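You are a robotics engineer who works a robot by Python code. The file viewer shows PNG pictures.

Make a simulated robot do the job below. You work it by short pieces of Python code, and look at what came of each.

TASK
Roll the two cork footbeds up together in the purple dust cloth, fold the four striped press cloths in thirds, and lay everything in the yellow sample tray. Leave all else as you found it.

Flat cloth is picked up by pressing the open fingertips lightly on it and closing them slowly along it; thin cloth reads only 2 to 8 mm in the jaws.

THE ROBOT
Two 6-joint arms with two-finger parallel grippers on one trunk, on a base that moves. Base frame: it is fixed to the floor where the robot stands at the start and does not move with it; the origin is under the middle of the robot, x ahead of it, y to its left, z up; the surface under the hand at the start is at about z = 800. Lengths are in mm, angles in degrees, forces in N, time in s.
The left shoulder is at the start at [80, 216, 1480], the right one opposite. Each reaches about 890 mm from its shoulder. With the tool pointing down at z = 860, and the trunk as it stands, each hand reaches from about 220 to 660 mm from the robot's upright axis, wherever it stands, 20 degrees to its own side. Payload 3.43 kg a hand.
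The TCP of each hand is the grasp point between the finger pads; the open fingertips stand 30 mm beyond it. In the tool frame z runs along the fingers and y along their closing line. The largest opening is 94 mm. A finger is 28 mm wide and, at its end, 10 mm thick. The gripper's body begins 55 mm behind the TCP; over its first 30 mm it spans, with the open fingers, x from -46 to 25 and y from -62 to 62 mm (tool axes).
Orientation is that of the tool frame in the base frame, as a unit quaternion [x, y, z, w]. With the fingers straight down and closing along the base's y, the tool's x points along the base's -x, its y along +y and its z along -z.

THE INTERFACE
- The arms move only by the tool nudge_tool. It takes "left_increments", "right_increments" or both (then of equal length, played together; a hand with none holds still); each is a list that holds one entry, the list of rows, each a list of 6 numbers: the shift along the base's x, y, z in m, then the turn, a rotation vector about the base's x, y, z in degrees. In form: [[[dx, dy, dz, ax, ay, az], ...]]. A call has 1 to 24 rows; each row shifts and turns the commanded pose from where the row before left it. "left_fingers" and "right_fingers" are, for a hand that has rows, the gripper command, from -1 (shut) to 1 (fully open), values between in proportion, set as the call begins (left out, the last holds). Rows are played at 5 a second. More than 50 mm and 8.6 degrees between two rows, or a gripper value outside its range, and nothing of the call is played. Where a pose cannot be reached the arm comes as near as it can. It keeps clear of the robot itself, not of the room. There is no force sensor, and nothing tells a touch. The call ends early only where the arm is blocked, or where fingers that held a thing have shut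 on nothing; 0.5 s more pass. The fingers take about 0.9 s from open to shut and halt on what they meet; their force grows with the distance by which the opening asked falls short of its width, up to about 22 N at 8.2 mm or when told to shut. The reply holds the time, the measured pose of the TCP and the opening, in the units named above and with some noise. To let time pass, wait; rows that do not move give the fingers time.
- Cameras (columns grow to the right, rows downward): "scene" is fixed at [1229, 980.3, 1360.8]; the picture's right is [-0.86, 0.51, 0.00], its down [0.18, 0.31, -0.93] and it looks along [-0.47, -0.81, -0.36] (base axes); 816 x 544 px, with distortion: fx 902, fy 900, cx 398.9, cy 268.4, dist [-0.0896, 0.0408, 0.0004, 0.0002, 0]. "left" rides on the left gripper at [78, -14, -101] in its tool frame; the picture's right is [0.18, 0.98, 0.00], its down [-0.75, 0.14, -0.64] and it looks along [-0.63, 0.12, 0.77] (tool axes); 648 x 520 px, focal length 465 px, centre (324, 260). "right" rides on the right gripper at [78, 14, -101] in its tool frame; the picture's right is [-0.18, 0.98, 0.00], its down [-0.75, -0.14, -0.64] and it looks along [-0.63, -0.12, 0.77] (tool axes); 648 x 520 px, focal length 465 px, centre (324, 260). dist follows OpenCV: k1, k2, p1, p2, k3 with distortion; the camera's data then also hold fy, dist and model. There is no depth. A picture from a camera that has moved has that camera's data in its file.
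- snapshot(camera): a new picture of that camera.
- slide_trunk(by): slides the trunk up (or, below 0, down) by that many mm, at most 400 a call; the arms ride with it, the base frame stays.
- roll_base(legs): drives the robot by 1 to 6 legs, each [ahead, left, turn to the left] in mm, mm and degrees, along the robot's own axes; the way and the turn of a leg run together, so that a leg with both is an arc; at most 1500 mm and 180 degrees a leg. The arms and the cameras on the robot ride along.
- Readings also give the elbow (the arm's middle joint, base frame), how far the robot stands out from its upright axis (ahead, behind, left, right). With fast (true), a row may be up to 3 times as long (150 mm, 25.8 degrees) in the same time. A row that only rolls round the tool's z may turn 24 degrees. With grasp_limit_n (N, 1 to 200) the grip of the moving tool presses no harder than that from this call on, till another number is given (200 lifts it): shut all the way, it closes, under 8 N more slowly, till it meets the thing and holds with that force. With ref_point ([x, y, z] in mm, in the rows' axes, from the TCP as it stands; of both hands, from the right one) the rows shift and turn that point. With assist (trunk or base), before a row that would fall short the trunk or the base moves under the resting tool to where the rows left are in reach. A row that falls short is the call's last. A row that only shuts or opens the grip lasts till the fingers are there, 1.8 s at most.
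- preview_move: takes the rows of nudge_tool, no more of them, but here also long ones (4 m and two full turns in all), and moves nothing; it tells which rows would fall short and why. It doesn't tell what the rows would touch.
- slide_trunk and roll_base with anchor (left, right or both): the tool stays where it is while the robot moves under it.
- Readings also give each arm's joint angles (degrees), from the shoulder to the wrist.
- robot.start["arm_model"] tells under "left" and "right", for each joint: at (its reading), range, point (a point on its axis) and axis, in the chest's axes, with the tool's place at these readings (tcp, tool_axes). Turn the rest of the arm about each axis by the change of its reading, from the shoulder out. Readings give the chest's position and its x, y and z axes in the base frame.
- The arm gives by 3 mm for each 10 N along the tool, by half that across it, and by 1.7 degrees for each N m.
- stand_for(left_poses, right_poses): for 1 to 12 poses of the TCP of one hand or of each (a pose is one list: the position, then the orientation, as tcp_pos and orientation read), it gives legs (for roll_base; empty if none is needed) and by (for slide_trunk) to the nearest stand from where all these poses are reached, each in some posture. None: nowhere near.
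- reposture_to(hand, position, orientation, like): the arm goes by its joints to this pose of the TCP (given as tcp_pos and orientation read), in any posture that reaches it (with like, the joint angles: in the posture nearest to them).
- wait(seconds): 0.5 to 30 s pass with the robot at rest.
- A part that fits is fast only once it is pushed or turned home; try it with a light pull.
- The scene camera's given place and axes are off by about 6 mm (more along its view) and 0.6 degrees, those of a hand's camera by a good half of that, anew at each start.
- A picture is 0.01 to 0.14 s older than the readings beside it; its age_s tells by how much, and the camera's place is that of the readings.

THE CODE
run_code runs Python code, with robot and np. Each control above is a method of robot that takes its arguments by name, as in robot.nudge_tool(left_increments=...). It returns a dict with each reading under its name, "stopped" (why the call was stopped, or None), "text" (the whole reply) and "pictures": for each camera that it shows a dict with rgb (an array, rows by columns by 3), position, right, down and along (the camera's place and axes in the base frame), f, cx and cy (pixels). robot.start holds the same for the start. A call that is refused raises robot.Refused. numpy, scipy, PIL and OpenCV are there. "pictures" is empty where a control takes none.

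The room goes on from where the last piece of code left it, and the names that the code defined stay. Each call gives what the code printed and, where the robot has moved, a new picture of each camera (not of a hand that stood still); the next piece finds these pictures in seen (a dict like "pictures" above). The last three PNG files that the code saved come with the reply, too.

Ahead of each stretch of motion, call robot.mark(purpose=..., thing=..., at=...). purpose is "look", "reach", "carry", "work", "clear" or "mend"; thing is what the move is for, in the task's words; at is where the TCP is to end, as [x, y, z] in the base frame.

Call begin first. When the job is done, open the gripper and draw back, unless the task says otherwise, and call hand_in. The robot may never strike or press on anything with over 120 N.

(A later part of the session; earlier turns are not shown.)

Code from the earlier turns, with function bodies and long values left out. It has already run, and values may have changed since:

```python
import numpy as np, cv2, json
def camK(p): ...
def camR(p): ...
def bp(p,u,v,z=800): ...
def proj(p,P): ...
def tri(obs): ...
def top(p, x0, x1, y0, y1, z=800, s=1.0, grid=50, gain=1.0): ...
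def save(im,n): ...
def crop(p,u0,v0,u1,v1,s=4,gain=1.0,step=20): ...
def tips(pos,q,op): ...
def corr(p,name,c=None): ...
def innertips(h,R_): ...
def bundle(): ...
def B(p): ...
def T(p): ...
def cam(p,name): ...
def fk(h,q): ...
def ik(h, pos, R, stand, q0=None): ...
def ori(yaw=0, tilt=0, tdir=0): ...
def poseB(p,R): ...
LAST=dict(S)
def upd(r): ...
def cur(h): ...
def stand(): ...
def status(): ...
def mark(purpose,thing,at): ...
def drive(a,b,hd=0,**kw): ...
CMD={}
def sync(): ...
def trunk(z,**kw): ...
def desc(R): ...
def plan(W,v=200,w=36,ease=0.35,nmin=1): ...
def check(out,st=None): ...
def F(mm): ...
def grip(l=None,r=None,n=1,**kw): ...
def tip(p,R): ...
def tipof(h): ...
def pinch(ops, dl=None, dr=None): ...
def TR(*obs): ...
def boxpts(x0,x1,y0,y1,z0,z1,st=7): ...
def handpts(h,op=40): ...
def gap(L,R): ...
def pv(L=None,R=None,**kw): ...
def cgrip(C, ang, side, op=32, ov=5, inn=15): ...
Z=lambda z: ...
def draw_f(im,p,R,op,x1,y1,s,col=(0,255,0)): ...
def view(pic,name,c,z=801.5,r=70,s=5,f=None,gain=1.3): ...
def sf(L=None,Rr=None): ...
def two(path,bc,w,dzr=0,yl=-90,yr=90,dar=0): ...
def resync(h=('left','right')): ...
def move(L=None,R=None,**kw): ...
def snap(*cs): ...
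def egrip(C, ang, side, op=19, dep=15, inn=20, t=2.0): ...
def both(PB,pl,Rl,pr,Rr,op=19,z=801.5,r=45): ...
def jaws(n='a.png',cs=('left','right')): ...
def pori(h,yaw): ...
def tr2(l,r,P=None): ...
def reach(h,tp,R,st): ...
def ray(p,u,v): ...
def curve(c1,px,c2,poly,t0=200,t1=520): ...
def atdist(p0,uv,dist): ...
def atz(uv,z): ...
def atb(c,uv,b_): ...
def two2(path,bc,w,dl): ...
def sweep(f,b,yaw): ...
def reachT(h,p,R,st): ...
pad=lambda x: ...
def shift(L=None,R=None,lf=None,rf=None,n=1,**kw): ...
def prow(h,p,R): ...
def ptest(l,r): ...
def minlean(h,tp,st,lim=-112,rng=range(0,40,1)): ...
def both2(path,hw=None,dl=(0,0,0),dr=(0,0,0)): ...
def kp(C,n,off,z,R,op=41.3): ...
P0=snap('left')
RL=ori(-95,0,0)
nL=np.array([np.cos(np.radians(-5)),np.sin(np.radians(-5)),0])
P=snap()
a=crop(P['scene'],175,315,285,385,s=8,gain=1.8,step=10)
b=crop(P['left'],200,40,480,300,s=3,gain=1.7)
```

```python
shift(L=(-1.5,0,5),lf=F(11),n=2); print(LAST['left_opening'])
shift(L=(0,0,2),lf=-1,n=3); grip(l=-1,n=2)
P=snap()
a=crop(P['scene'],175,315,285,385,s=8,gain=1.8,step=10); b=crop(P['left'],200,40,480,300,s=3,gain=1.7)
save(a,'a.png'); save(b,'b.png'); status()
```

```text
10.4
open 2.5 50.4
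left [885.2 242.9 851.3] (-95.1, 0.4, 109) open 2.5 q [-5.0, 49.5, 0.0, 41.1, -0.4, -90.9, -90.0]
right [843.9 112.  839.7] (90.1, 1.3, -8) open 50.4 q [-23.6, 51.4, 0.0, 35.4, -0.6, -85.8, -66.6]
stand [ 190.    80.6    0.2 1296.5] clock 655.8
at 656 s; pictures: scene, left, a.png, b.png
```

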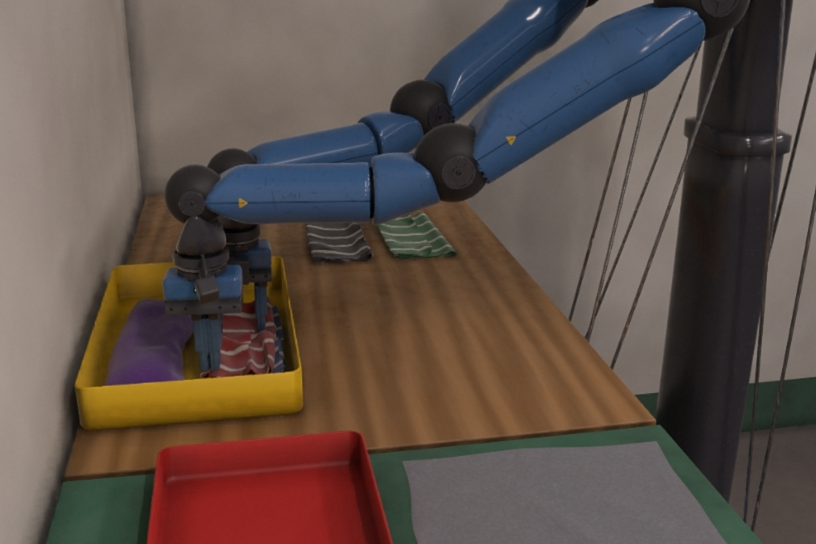

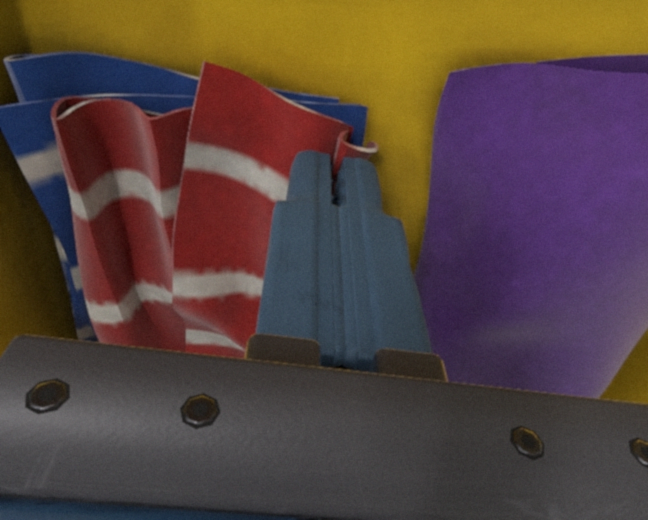

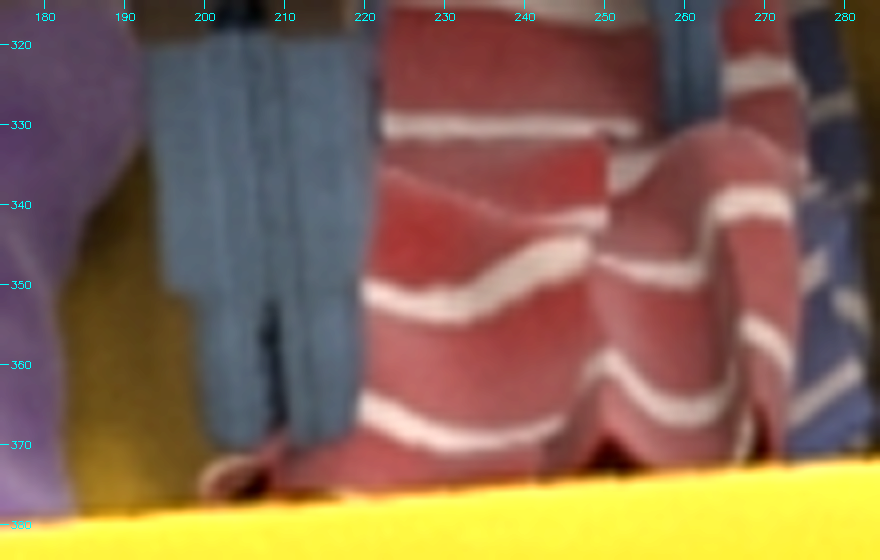

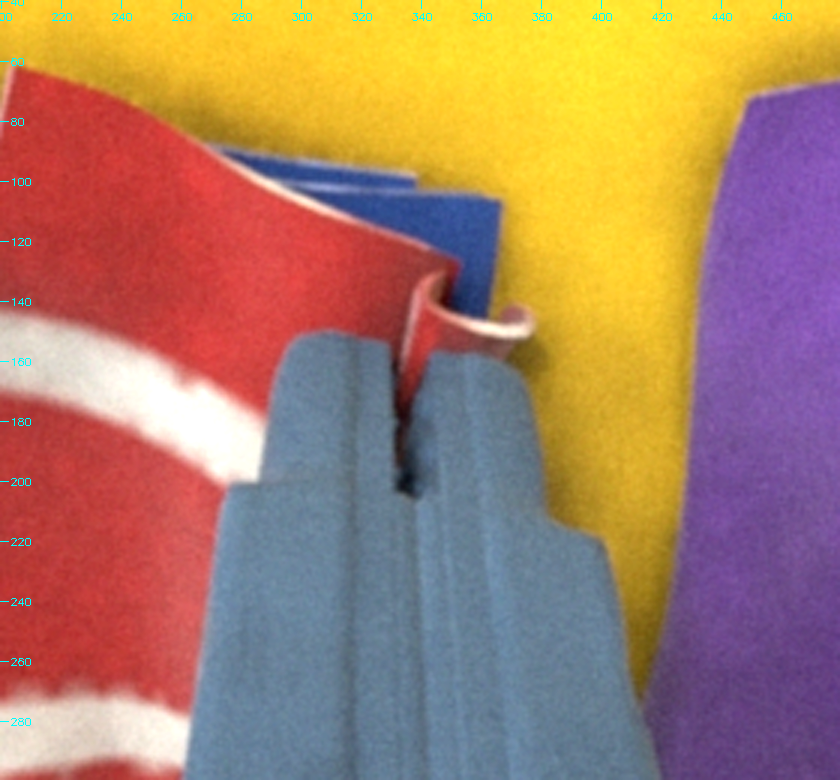

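```python
move(L=[((895,243,858),ori(-94,2,0)),((910,243,864),ori(-93,5,0))],v=50,nmin=3)
P=snap()
a=crop(P['scene'],165,315,295,385,s=8,gain=1.8,step=10)
save(a,'a.png'); save(view(P,'left',(860,220),z=812,r=80,s=5,gain=1.3),'c.png'); status()
```

```text
left at [909.5 242.8 862.4] err [-0.5 -0.2 -1.6] (-93.2, 4.9, 3) open 2.2
left [909.5 242.8 862.4] (-93.2, 4.9, 3) open 2.2 q [-4.9, 51.3, 0.0, 39.6, -0.7, -86.0, -88.3]
right [843.9 112.  839.7] (90.1, 1.2, -6) open 50.4 q [-23.6, 51.4, 0.0, 35.4, -0.6, -85.7, -66.5]
stand [ 189.9   80.5    0.2 1296.5] clock 657.3
at 657 s; pictures: scene, left, a.png, c.png
```

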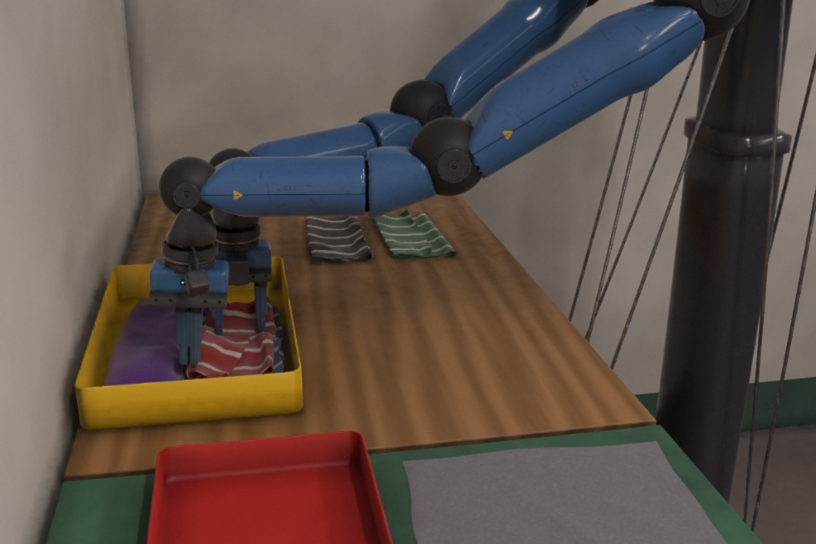

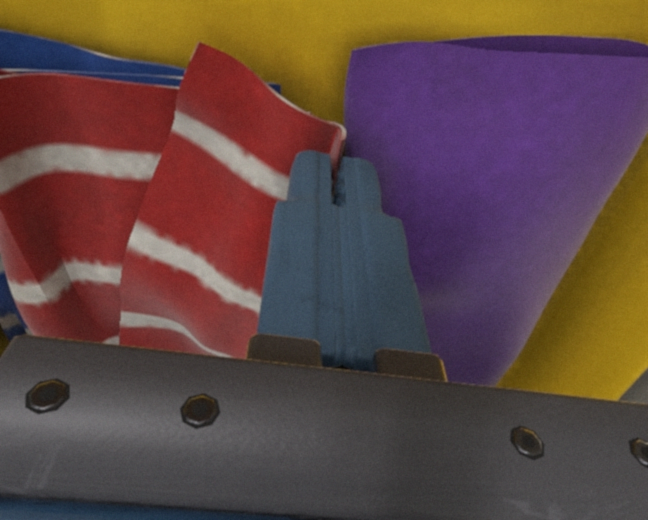

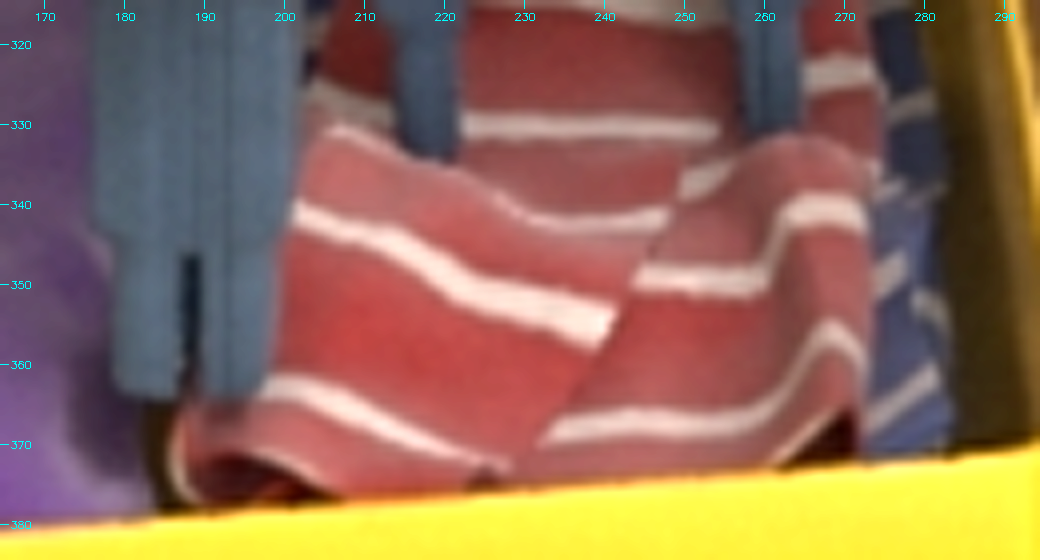

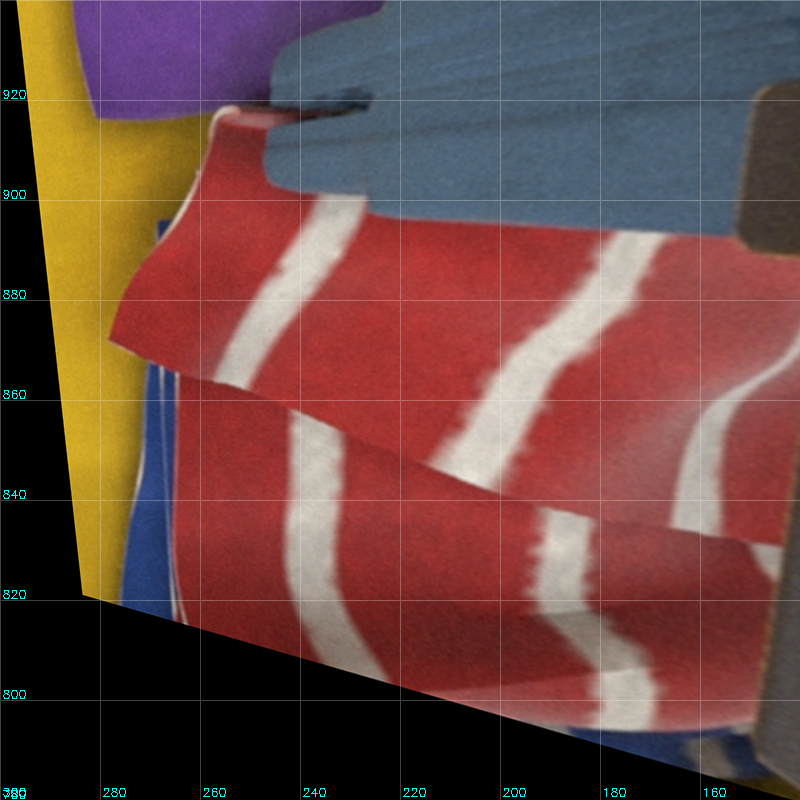

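```python
move(L=[((900,241,871),ori(-92,2,0)),((880,238,872),ori(-90,0,0))],v=50,nmin=3)
P=snap()
a=crop(P['scene'],165,315,295,385,s=8,gain=1.8,step=10)
save(a,'a.png'); save(view(P,'left',(860,220),z=812,r=80,s=5,gain=1.3),'c.png'); status()
```

```text
left at [880.  238.4 870.1] err [-0.   0.4 -1.9] (-90.2, 0.4, 111) open 2.2
left [880.  238.4 870.1] (-90.2, 0.4, 111) open 2.2 q [-5.5, 47.7, 0.0, 48.0, -0.4, -95.9, -84.7]
right [843.9 112.  839.7] (90.1, 1.3, -8) open 50.4 q [-23.6, 51.4, 0.0, 35.4, -0.6, -85.8, -66.5]
stand [ 190.1   80.5    0.2 1296.5] clock 658.8
at 659 s; pictures: scene, left, a.png, c.png
```

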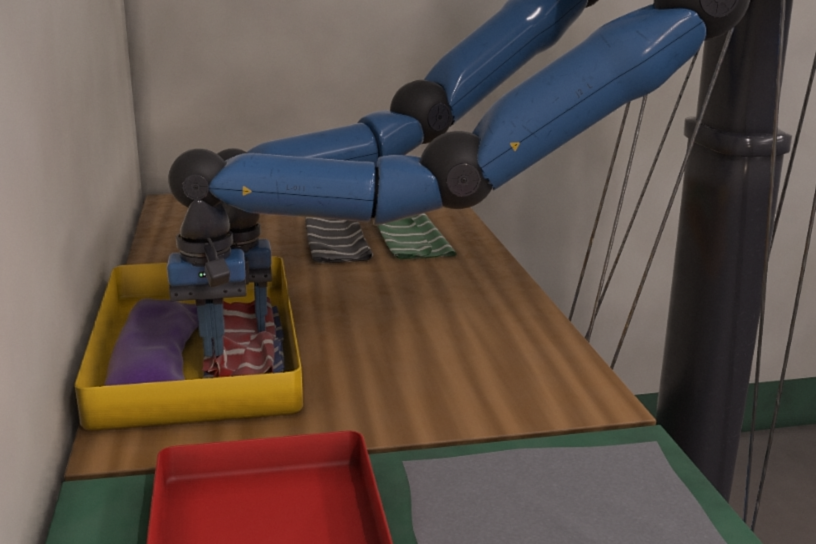

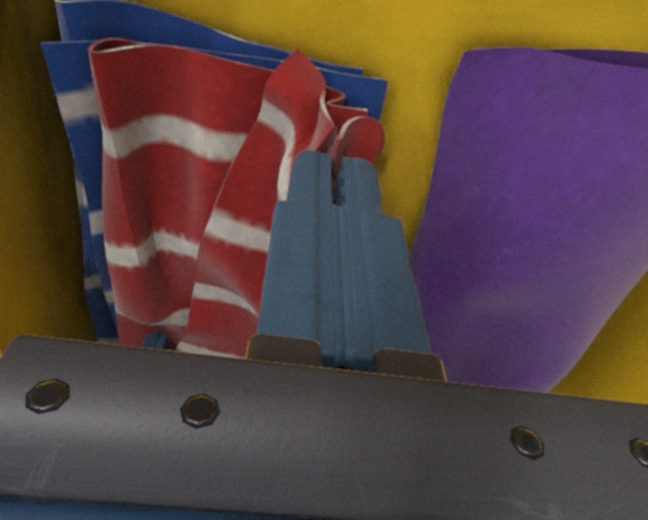

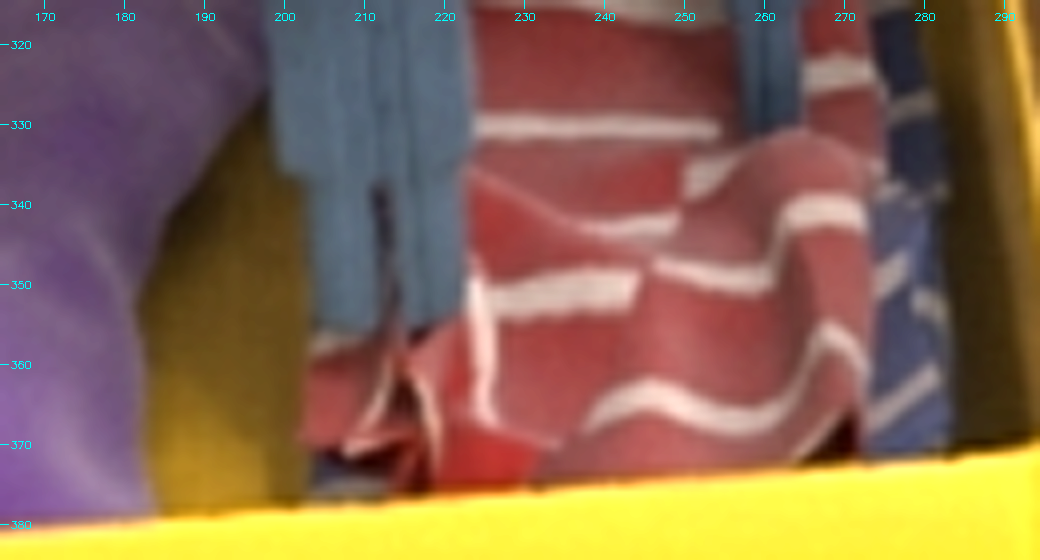

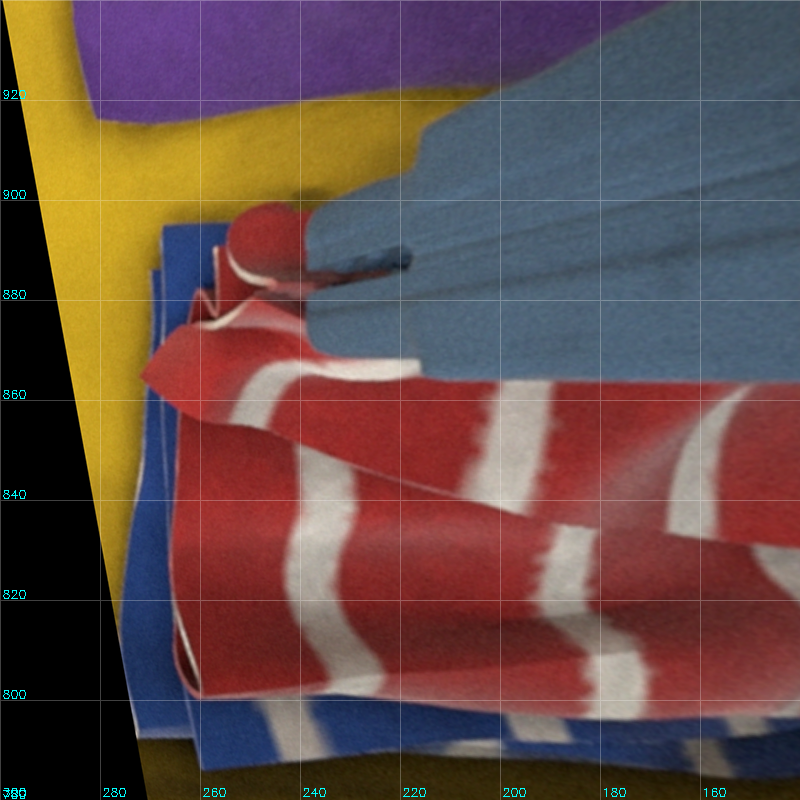

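```python
RL=ori(-91,0,0)
move(L=[((884,240,876),RL),((888,241,883),RL)],v=50,nmin=2)
P=snap()
a=crop(P['scene'],165,305,295,385,s=8,gain=1.8,step=10)
save(a,'a.png'); save(crop(P['left'],120,20,480,300,s=3,gain=1.7),'b.png'); status()
```

```text
left at [888.3 241.6 881.5] err [ 0.3  0.6 -1.5] (-91.1, 0.4, 111) open 2.2
left [888.3 241.6 881.5] (-91.1, 0.4, 111) open 2.2 q [-5.1, 49.9, 0.0, 45.9, -0.4, -95.9, -86.0]
right [843.9 112.  839.7] (90.1, 1.3, -8) open 50.4 q [-23.6, 51.4, 0.0, 35.4, -0.6, -85.8, -66.5]
stand [ 190.1   80.5    0.2 1296.5] clock 659.9
at 660 s; pictures: scene, left, a.png, b.png
```

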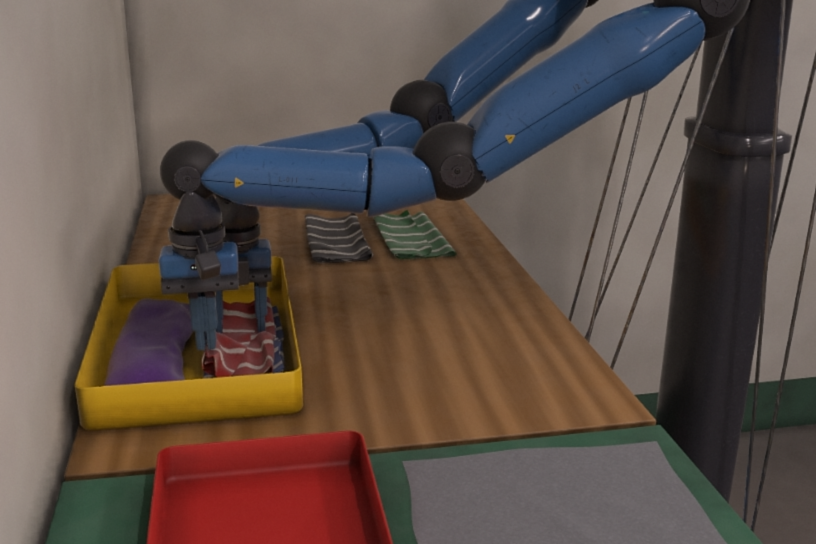

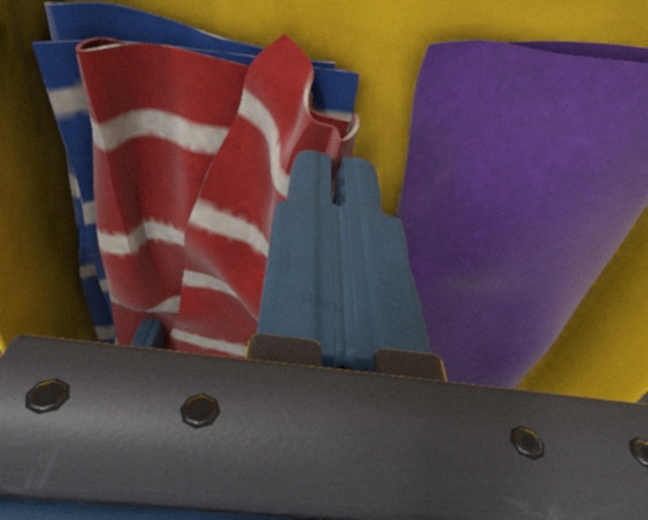

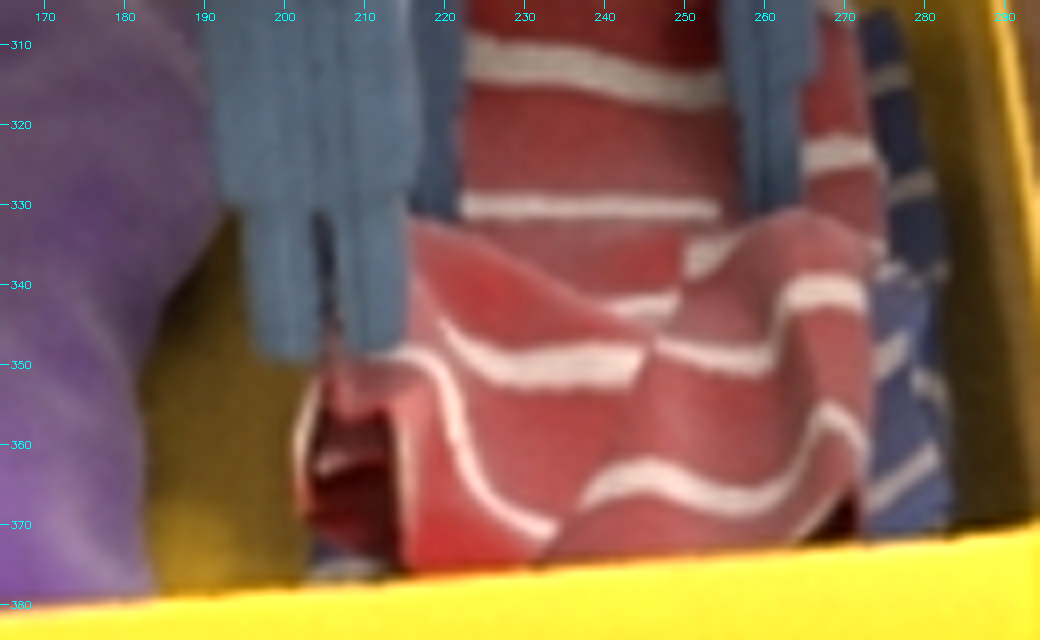

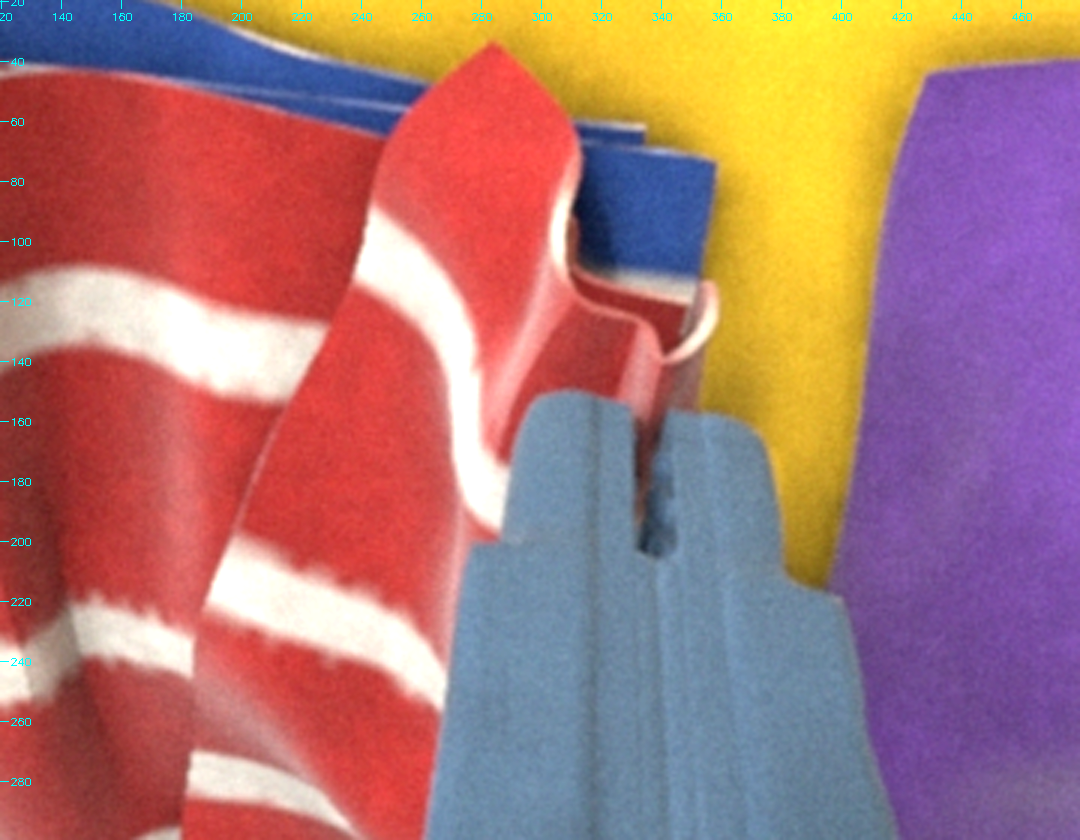

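```python
shift(L=(-5,0,0),lf=F(38),n=3)
move(L=[((883,240,868),RL),((883,240,854),RL)],v=70,nmin=2)
P=snap()
a=crop(P['scene'],165,305,295,385,s=6,gain=1.8,step=10); b=crop(P['left'],120,20,480,300,s=2,gain=1.7)
save(a,'a.png'); save(b,'b.png'); status()
```

```text
left at [883.  240.4 852.1] err [-0.   0.4 -1.9] (-91.1, 0.4, 111) open 38.2
left [883.  240.4 852.1] (-91.1, 0.4, 111) open 38.2 q [-5.2, 48.8, 0.0, 42.7, -0.4, -91.6, -85.8]
right [843.9 112.  839.7] (90.1, 1.3, -8) open 50.4 q [-23.6, 51.4, 0.0, 35.4, -0.6, -85.8, -66.5]
stand [ 190.    80.6    0.2 1296.5] clock 662.4
at 662 s; pictures: scene, left, a.png, b.png
```

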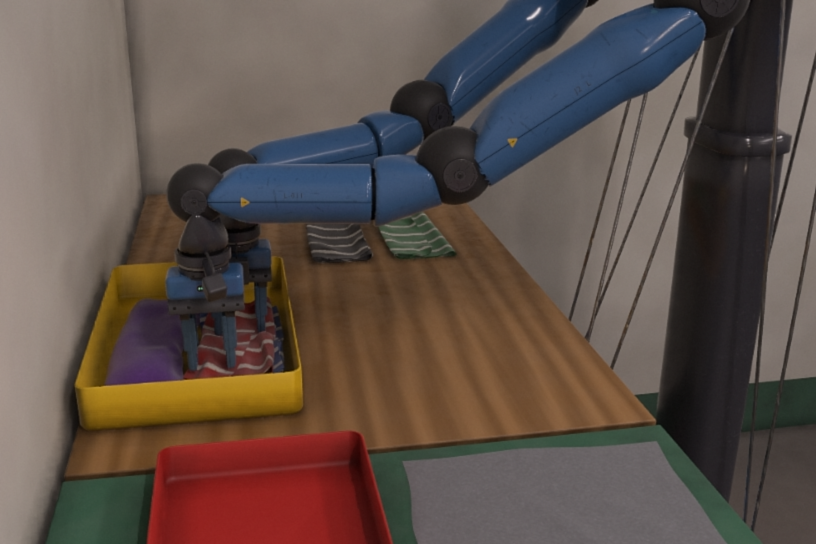

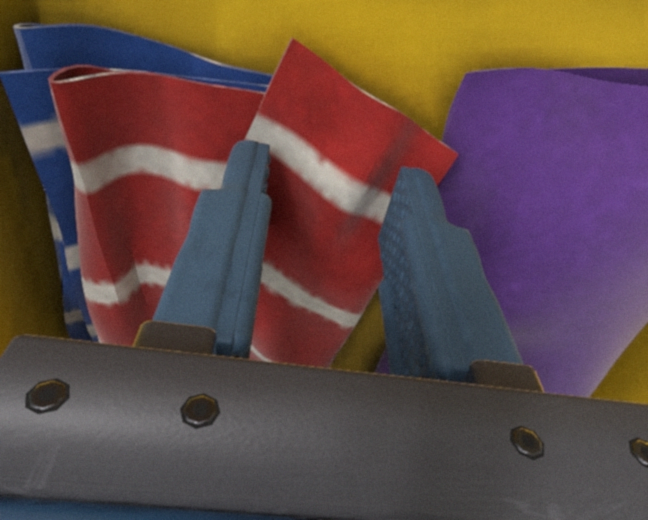

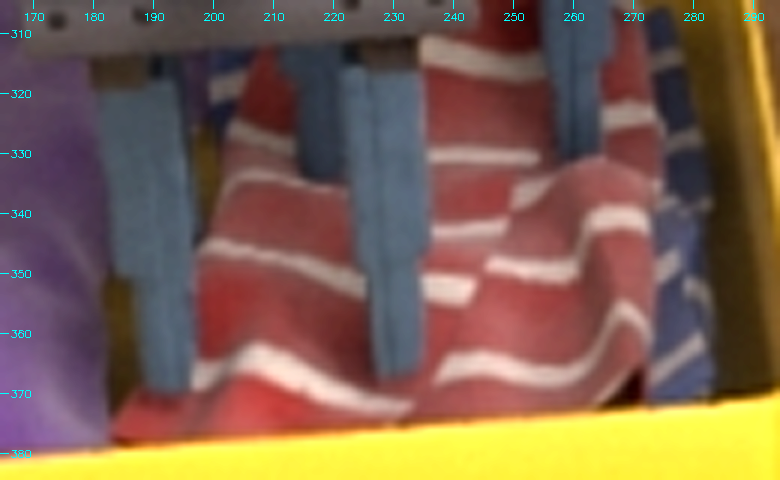

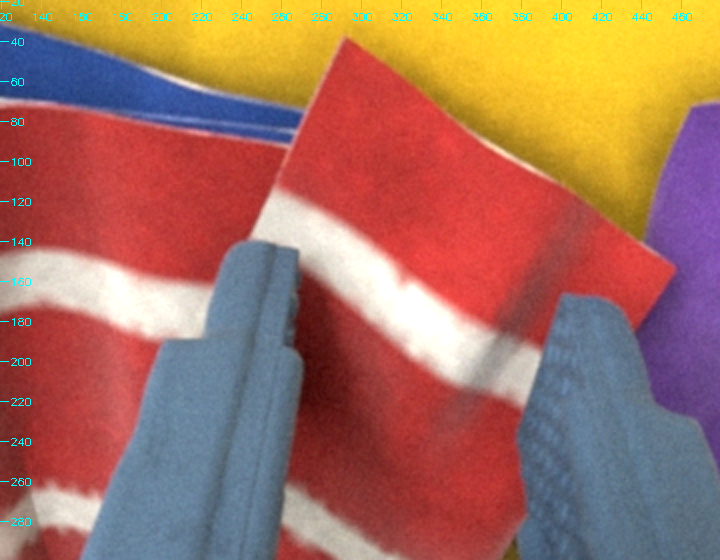

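```python
RL=ori(-98,5,172)
p,_=tip(np.array([888,240,805.8]),RL)
move(L=[(p+[0,0,10],RL),(p,RL)],lf=F(40),v=40,nmin=3)
P0=snap('left')
shift(L=(-14,-2,0),n=3)
P=snap()
save(np.hstack([view(P0,'left',(860,225),z=809,r=75,s=5,gain=1.3),view(P,'left',(860,225),z=809,r=75,s=5,gain=1.3)]),'c.png'); status(); print(cur('left')[0]-CMD['left'][0])
```

```text
IK? left 3 [891. 240. 843.] [ -6.  63.  12.  -0. -80. -93.] 3.4
IK? left 4 [891. 240. 838.] [ -6.  62.  12.  -0. -79. -93.] 4.8
IK? left 5 [891. 240. 836.] [ -6.  62.  12.  -0. -79. -93.] 5.3
rows 5 NOT MOVED
Traceback (most recent call last):
  File "code291", line 3, in <module>
    move(L=[(p+[0,0,10],RL),(p,RL)],lf=F(40),v=40,nmin=3)
    ~~~~^^^^^^^^^^^^^^^^^^^^^^^^^^^^^^^^^^^^^^^^^^^^^^^^^
  File "code56", line 17, in move
    r=_move(L=L,R=R,**kw)
  File "code10", line 46, in move
    if not dry: raise RuntimeError('reach')
                ^^^^^^^^^^^^^^^^^^^^^^^^^^^
RuntimeError: reach
at 662 s; pictures: scene
```

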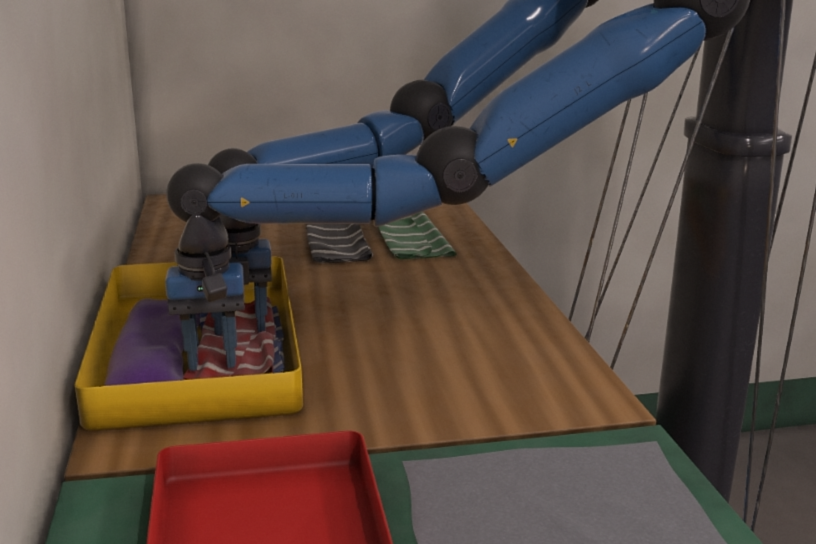

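```python
cr=CMD['right']
trunk(1271,anchor='both'); status()
RL=ori(-98,5,172)
p,_=tip(np.array([888,240,805.8]),RL)
move(L=[(p+[0,0,10],RL),(p,RL)],lf=F(40),v=40,nmin=3)
P0=snap('left')
shift(L=(-14,-2,0),n=3)
P=snap()
save(np.hstack([view(P0,'left',(860,225),z=809,r=75,s=5,gain=1.3),view(P,'left',(860,225),z=809,r=75,s=5,gain=1.3)]),'c.png'); status(); print(cur('left')[0]-CMD['left'][0])
```

```text
left [882.7 240.4 852.3] (-91.1, 0.4, 111) open 38.2 q [-5.2, 48.4, 0.0, 48.2, -0.4, -96.7, -85.8]
right [843.9 112.1 839.8] (90.1, 1.3, -8) open 50.4 q [-23.6, 50.3, 0.0, 42.3, -0.6, -91.5, -66.6]
stand [ 190.2   80.5    0.2 1270.8] clock 663.6
left at [891.  239.8 839.2] err [0.4 0.1 3.5] (-98.1, 4.7, 172) open 40.7
left [878.2 237.6 839.3] (-98.1, 4.2, 170) open 40.0 q [-5.5, 51.8, 0.0, 39.1, -0.3, -95.1, -92.6]
right [843.8 112.2 839.8] (90.1, 1.3, -8) open 50.4 q [-23.6, 50.3, 0.0, 42.2, -0.7, -91.5, -66.6]
stand [ 190.    80.5    0.2 1270.8] clock 666.3
[1.63418712 0.0003493  3.61415906]
at 666 s; pictures: scene, left, c.png
```

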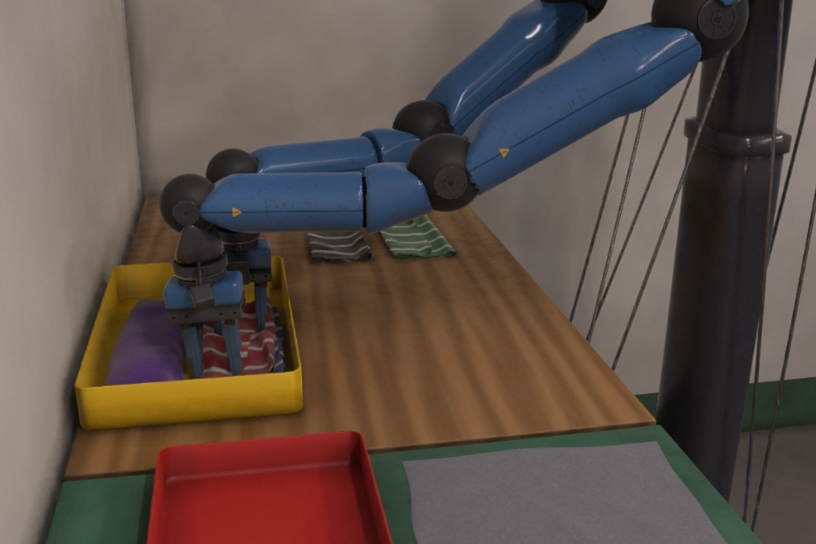

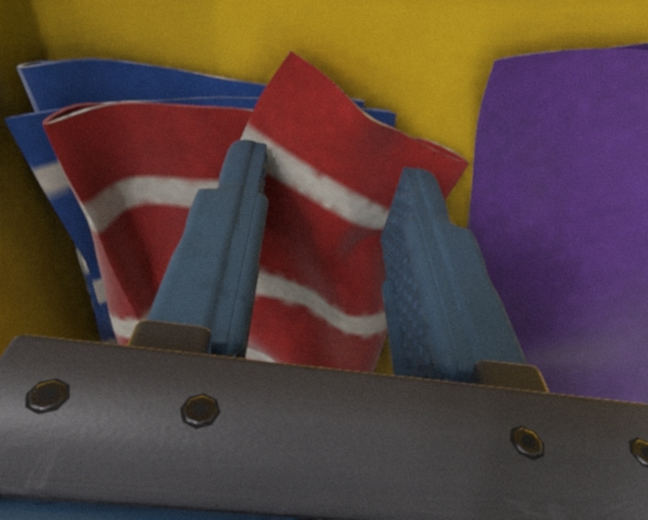

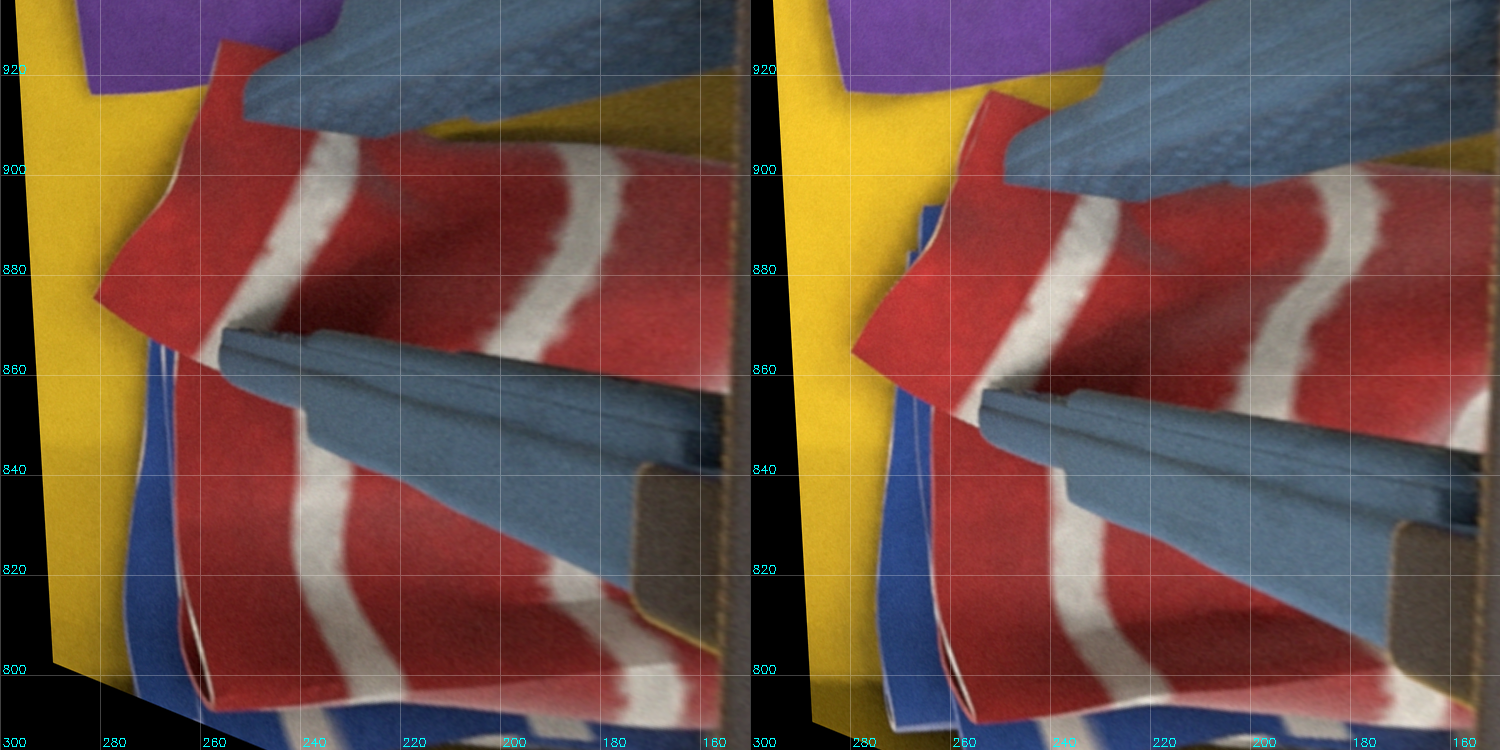

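```python
mark('mend','red press cloth',(850,160,840))
RL=ori(-92,0,0); RR=ori(90,0,0)
move(L=[((876,237,847),ori(-95,2,175)),((868,231,848),RL),((868,230,839.2),RL)],R=[((845,111,849),RR),((866,90,850),RR),((868,88,839.2),RR)],lf=F(42),rf=F(42),v=60,nmin=5)
P=snap()
save(np.hstack([view(P,'left',(855,225),z=810,r=75,s=4.5,gain=1.3),view(P,'right',(855,90),z=810,r=75,s=4.5,gain=1.1)]),'c.png')
pinch([42,32,23,14],dl=(-1,0,0),dr=(-1,0,0))
P=snap(); save(np.hstack([np.clip(P['left']['rgb']*1.4,0,255).astype(np.uint8),P['right']['rgb']]),'b.png'); status()
```

```text
left at [868.3 229.8 840.5] err [ 0.3 -0.2  1.3] (-92.1, 0.4, -2) open 42.8
right at [868.   87.7 840. ] err [ 0.  -0.3  0.8] (89.6, 0.2, -170) open 40.3
open 31.0 31.0; open 24.1 21.2; open 14.8 13.3; 
left [855.1 229.9 841. ] (-92.0, 0.5, -50) open 14.8 q [-6.3, 41.5, 0.0, 59.1, 0.2, -100.2, -85.6]
right [855.9  87.7 840.7] (89.7, 0.7, 55) open 13.3 q [-20.8, 51.4, 0.0, 40.3, 0.3, -91.1, -68.9]
stand [ 190.3   80.5    0.2 1270.8] clock 672.0
at 672 s; pictures: scene, right, left, c.png, b.png
```

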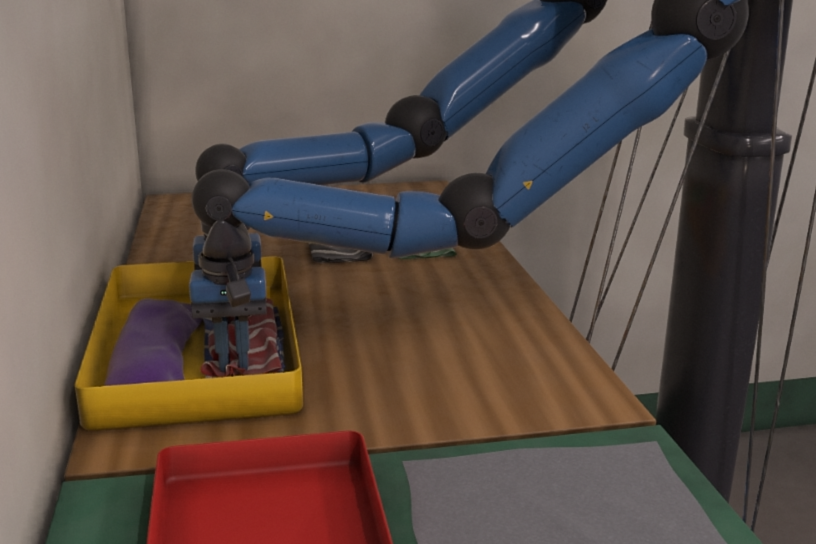

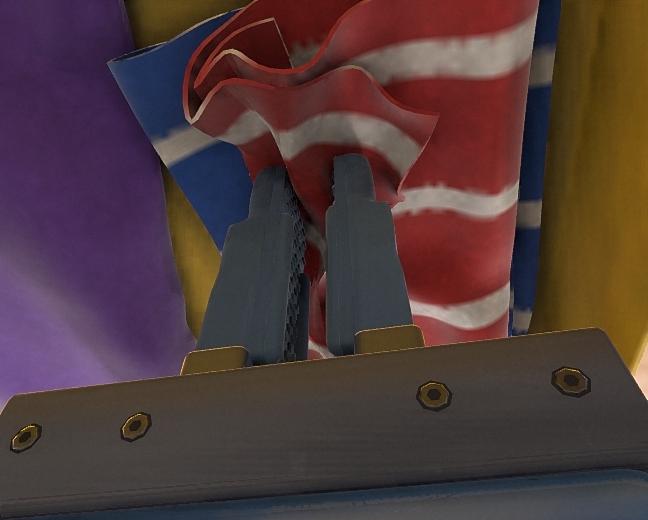

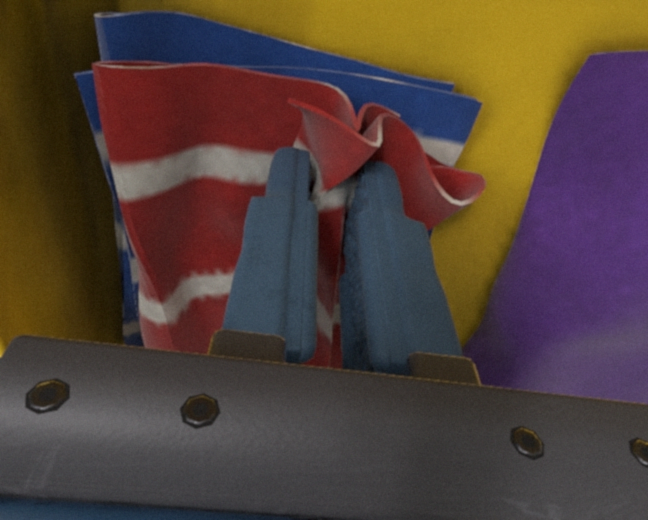

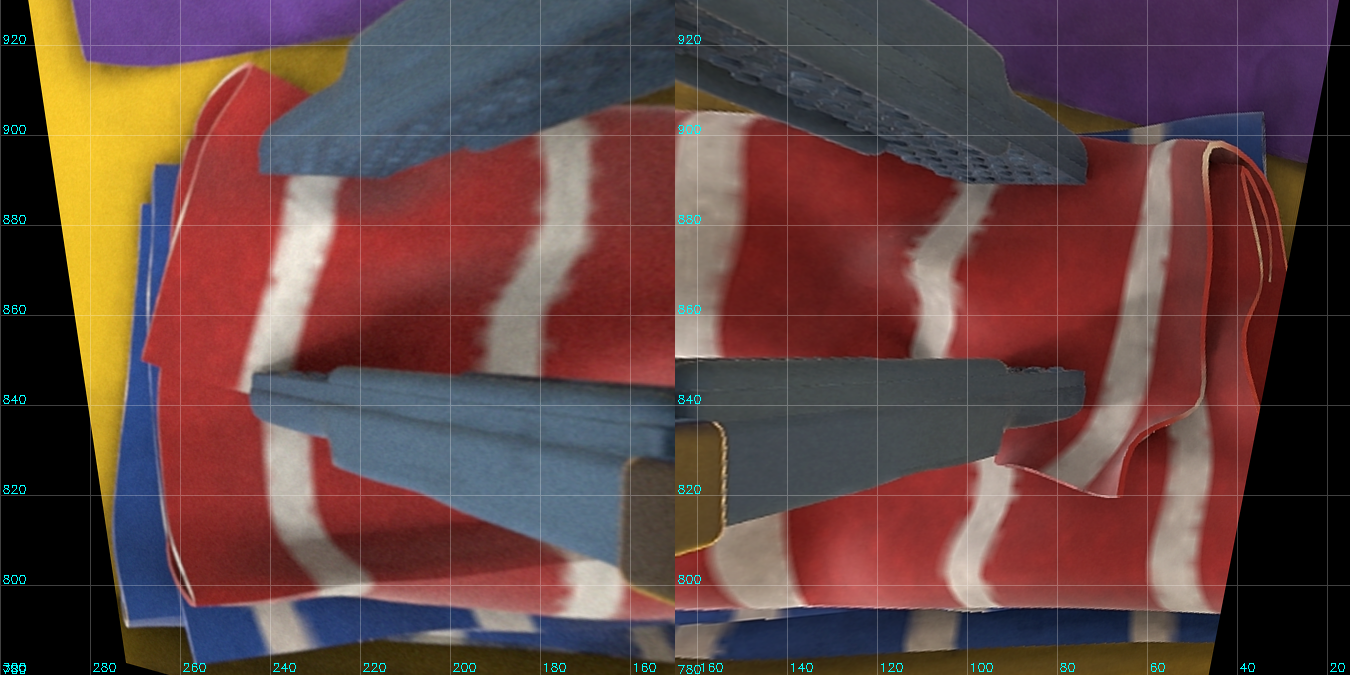

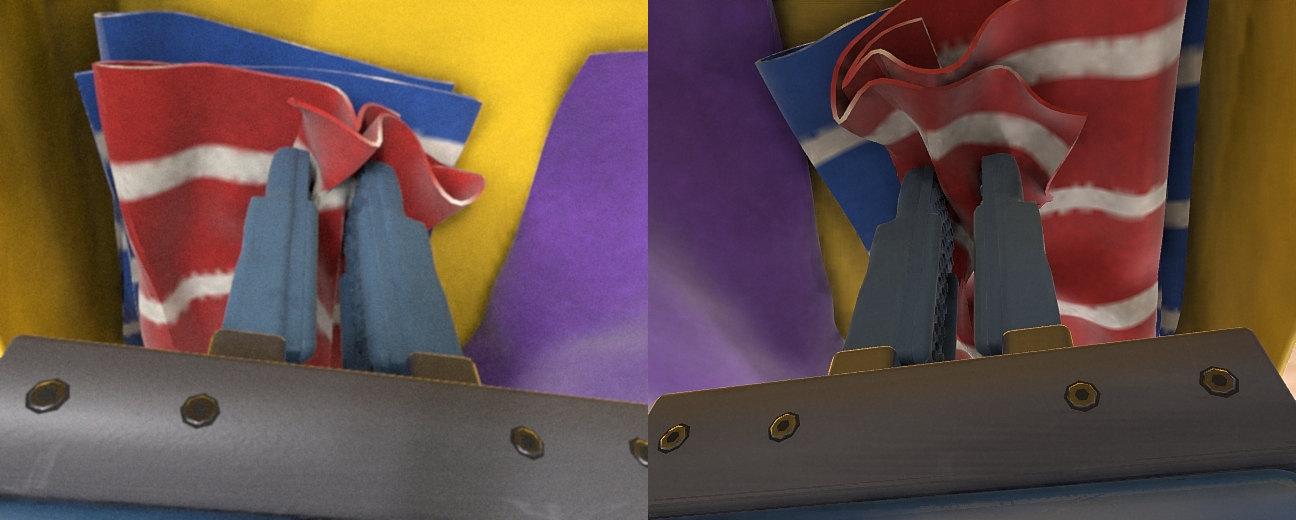

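```python
pinch([14,0],dl=(-1,0,0),dr=(-1,0,0)); grip(l=-1,r=-1,n=2)
shift(L=(-3,0,32),R=(-3,0,32),n=3)
P=snap(); save(np.hstack([np.clip(P['left']['rgb']*1.4,0,255).astype(np.uint8),P['right']['rgb']]),'b.png'); status()
save(crop(P['scene'],170,270,310,390,s=7,gain=1.5,step=20),'a.png')
```

```text
open 5.0 8.6; 
open 5.0 8.6
left [845.  230.9 871.4] (-92.0, 0.2, -126) open 4.7 q [-6.3, 40.5, 0.0, 66.5, 0.2, -107.1, -85.5]
right [844.9  87.7 870.3] (89.7, 0.2, 100) open 7.9 q [-21.3, 48.7, 0.0, 50.8, 0.1, -99.4, -68.5]
stand [ 190.7   80.6    0.2 1270.8] clock 674.7
at 675 s; pictures: scene, right, left, b.png, a.png
```

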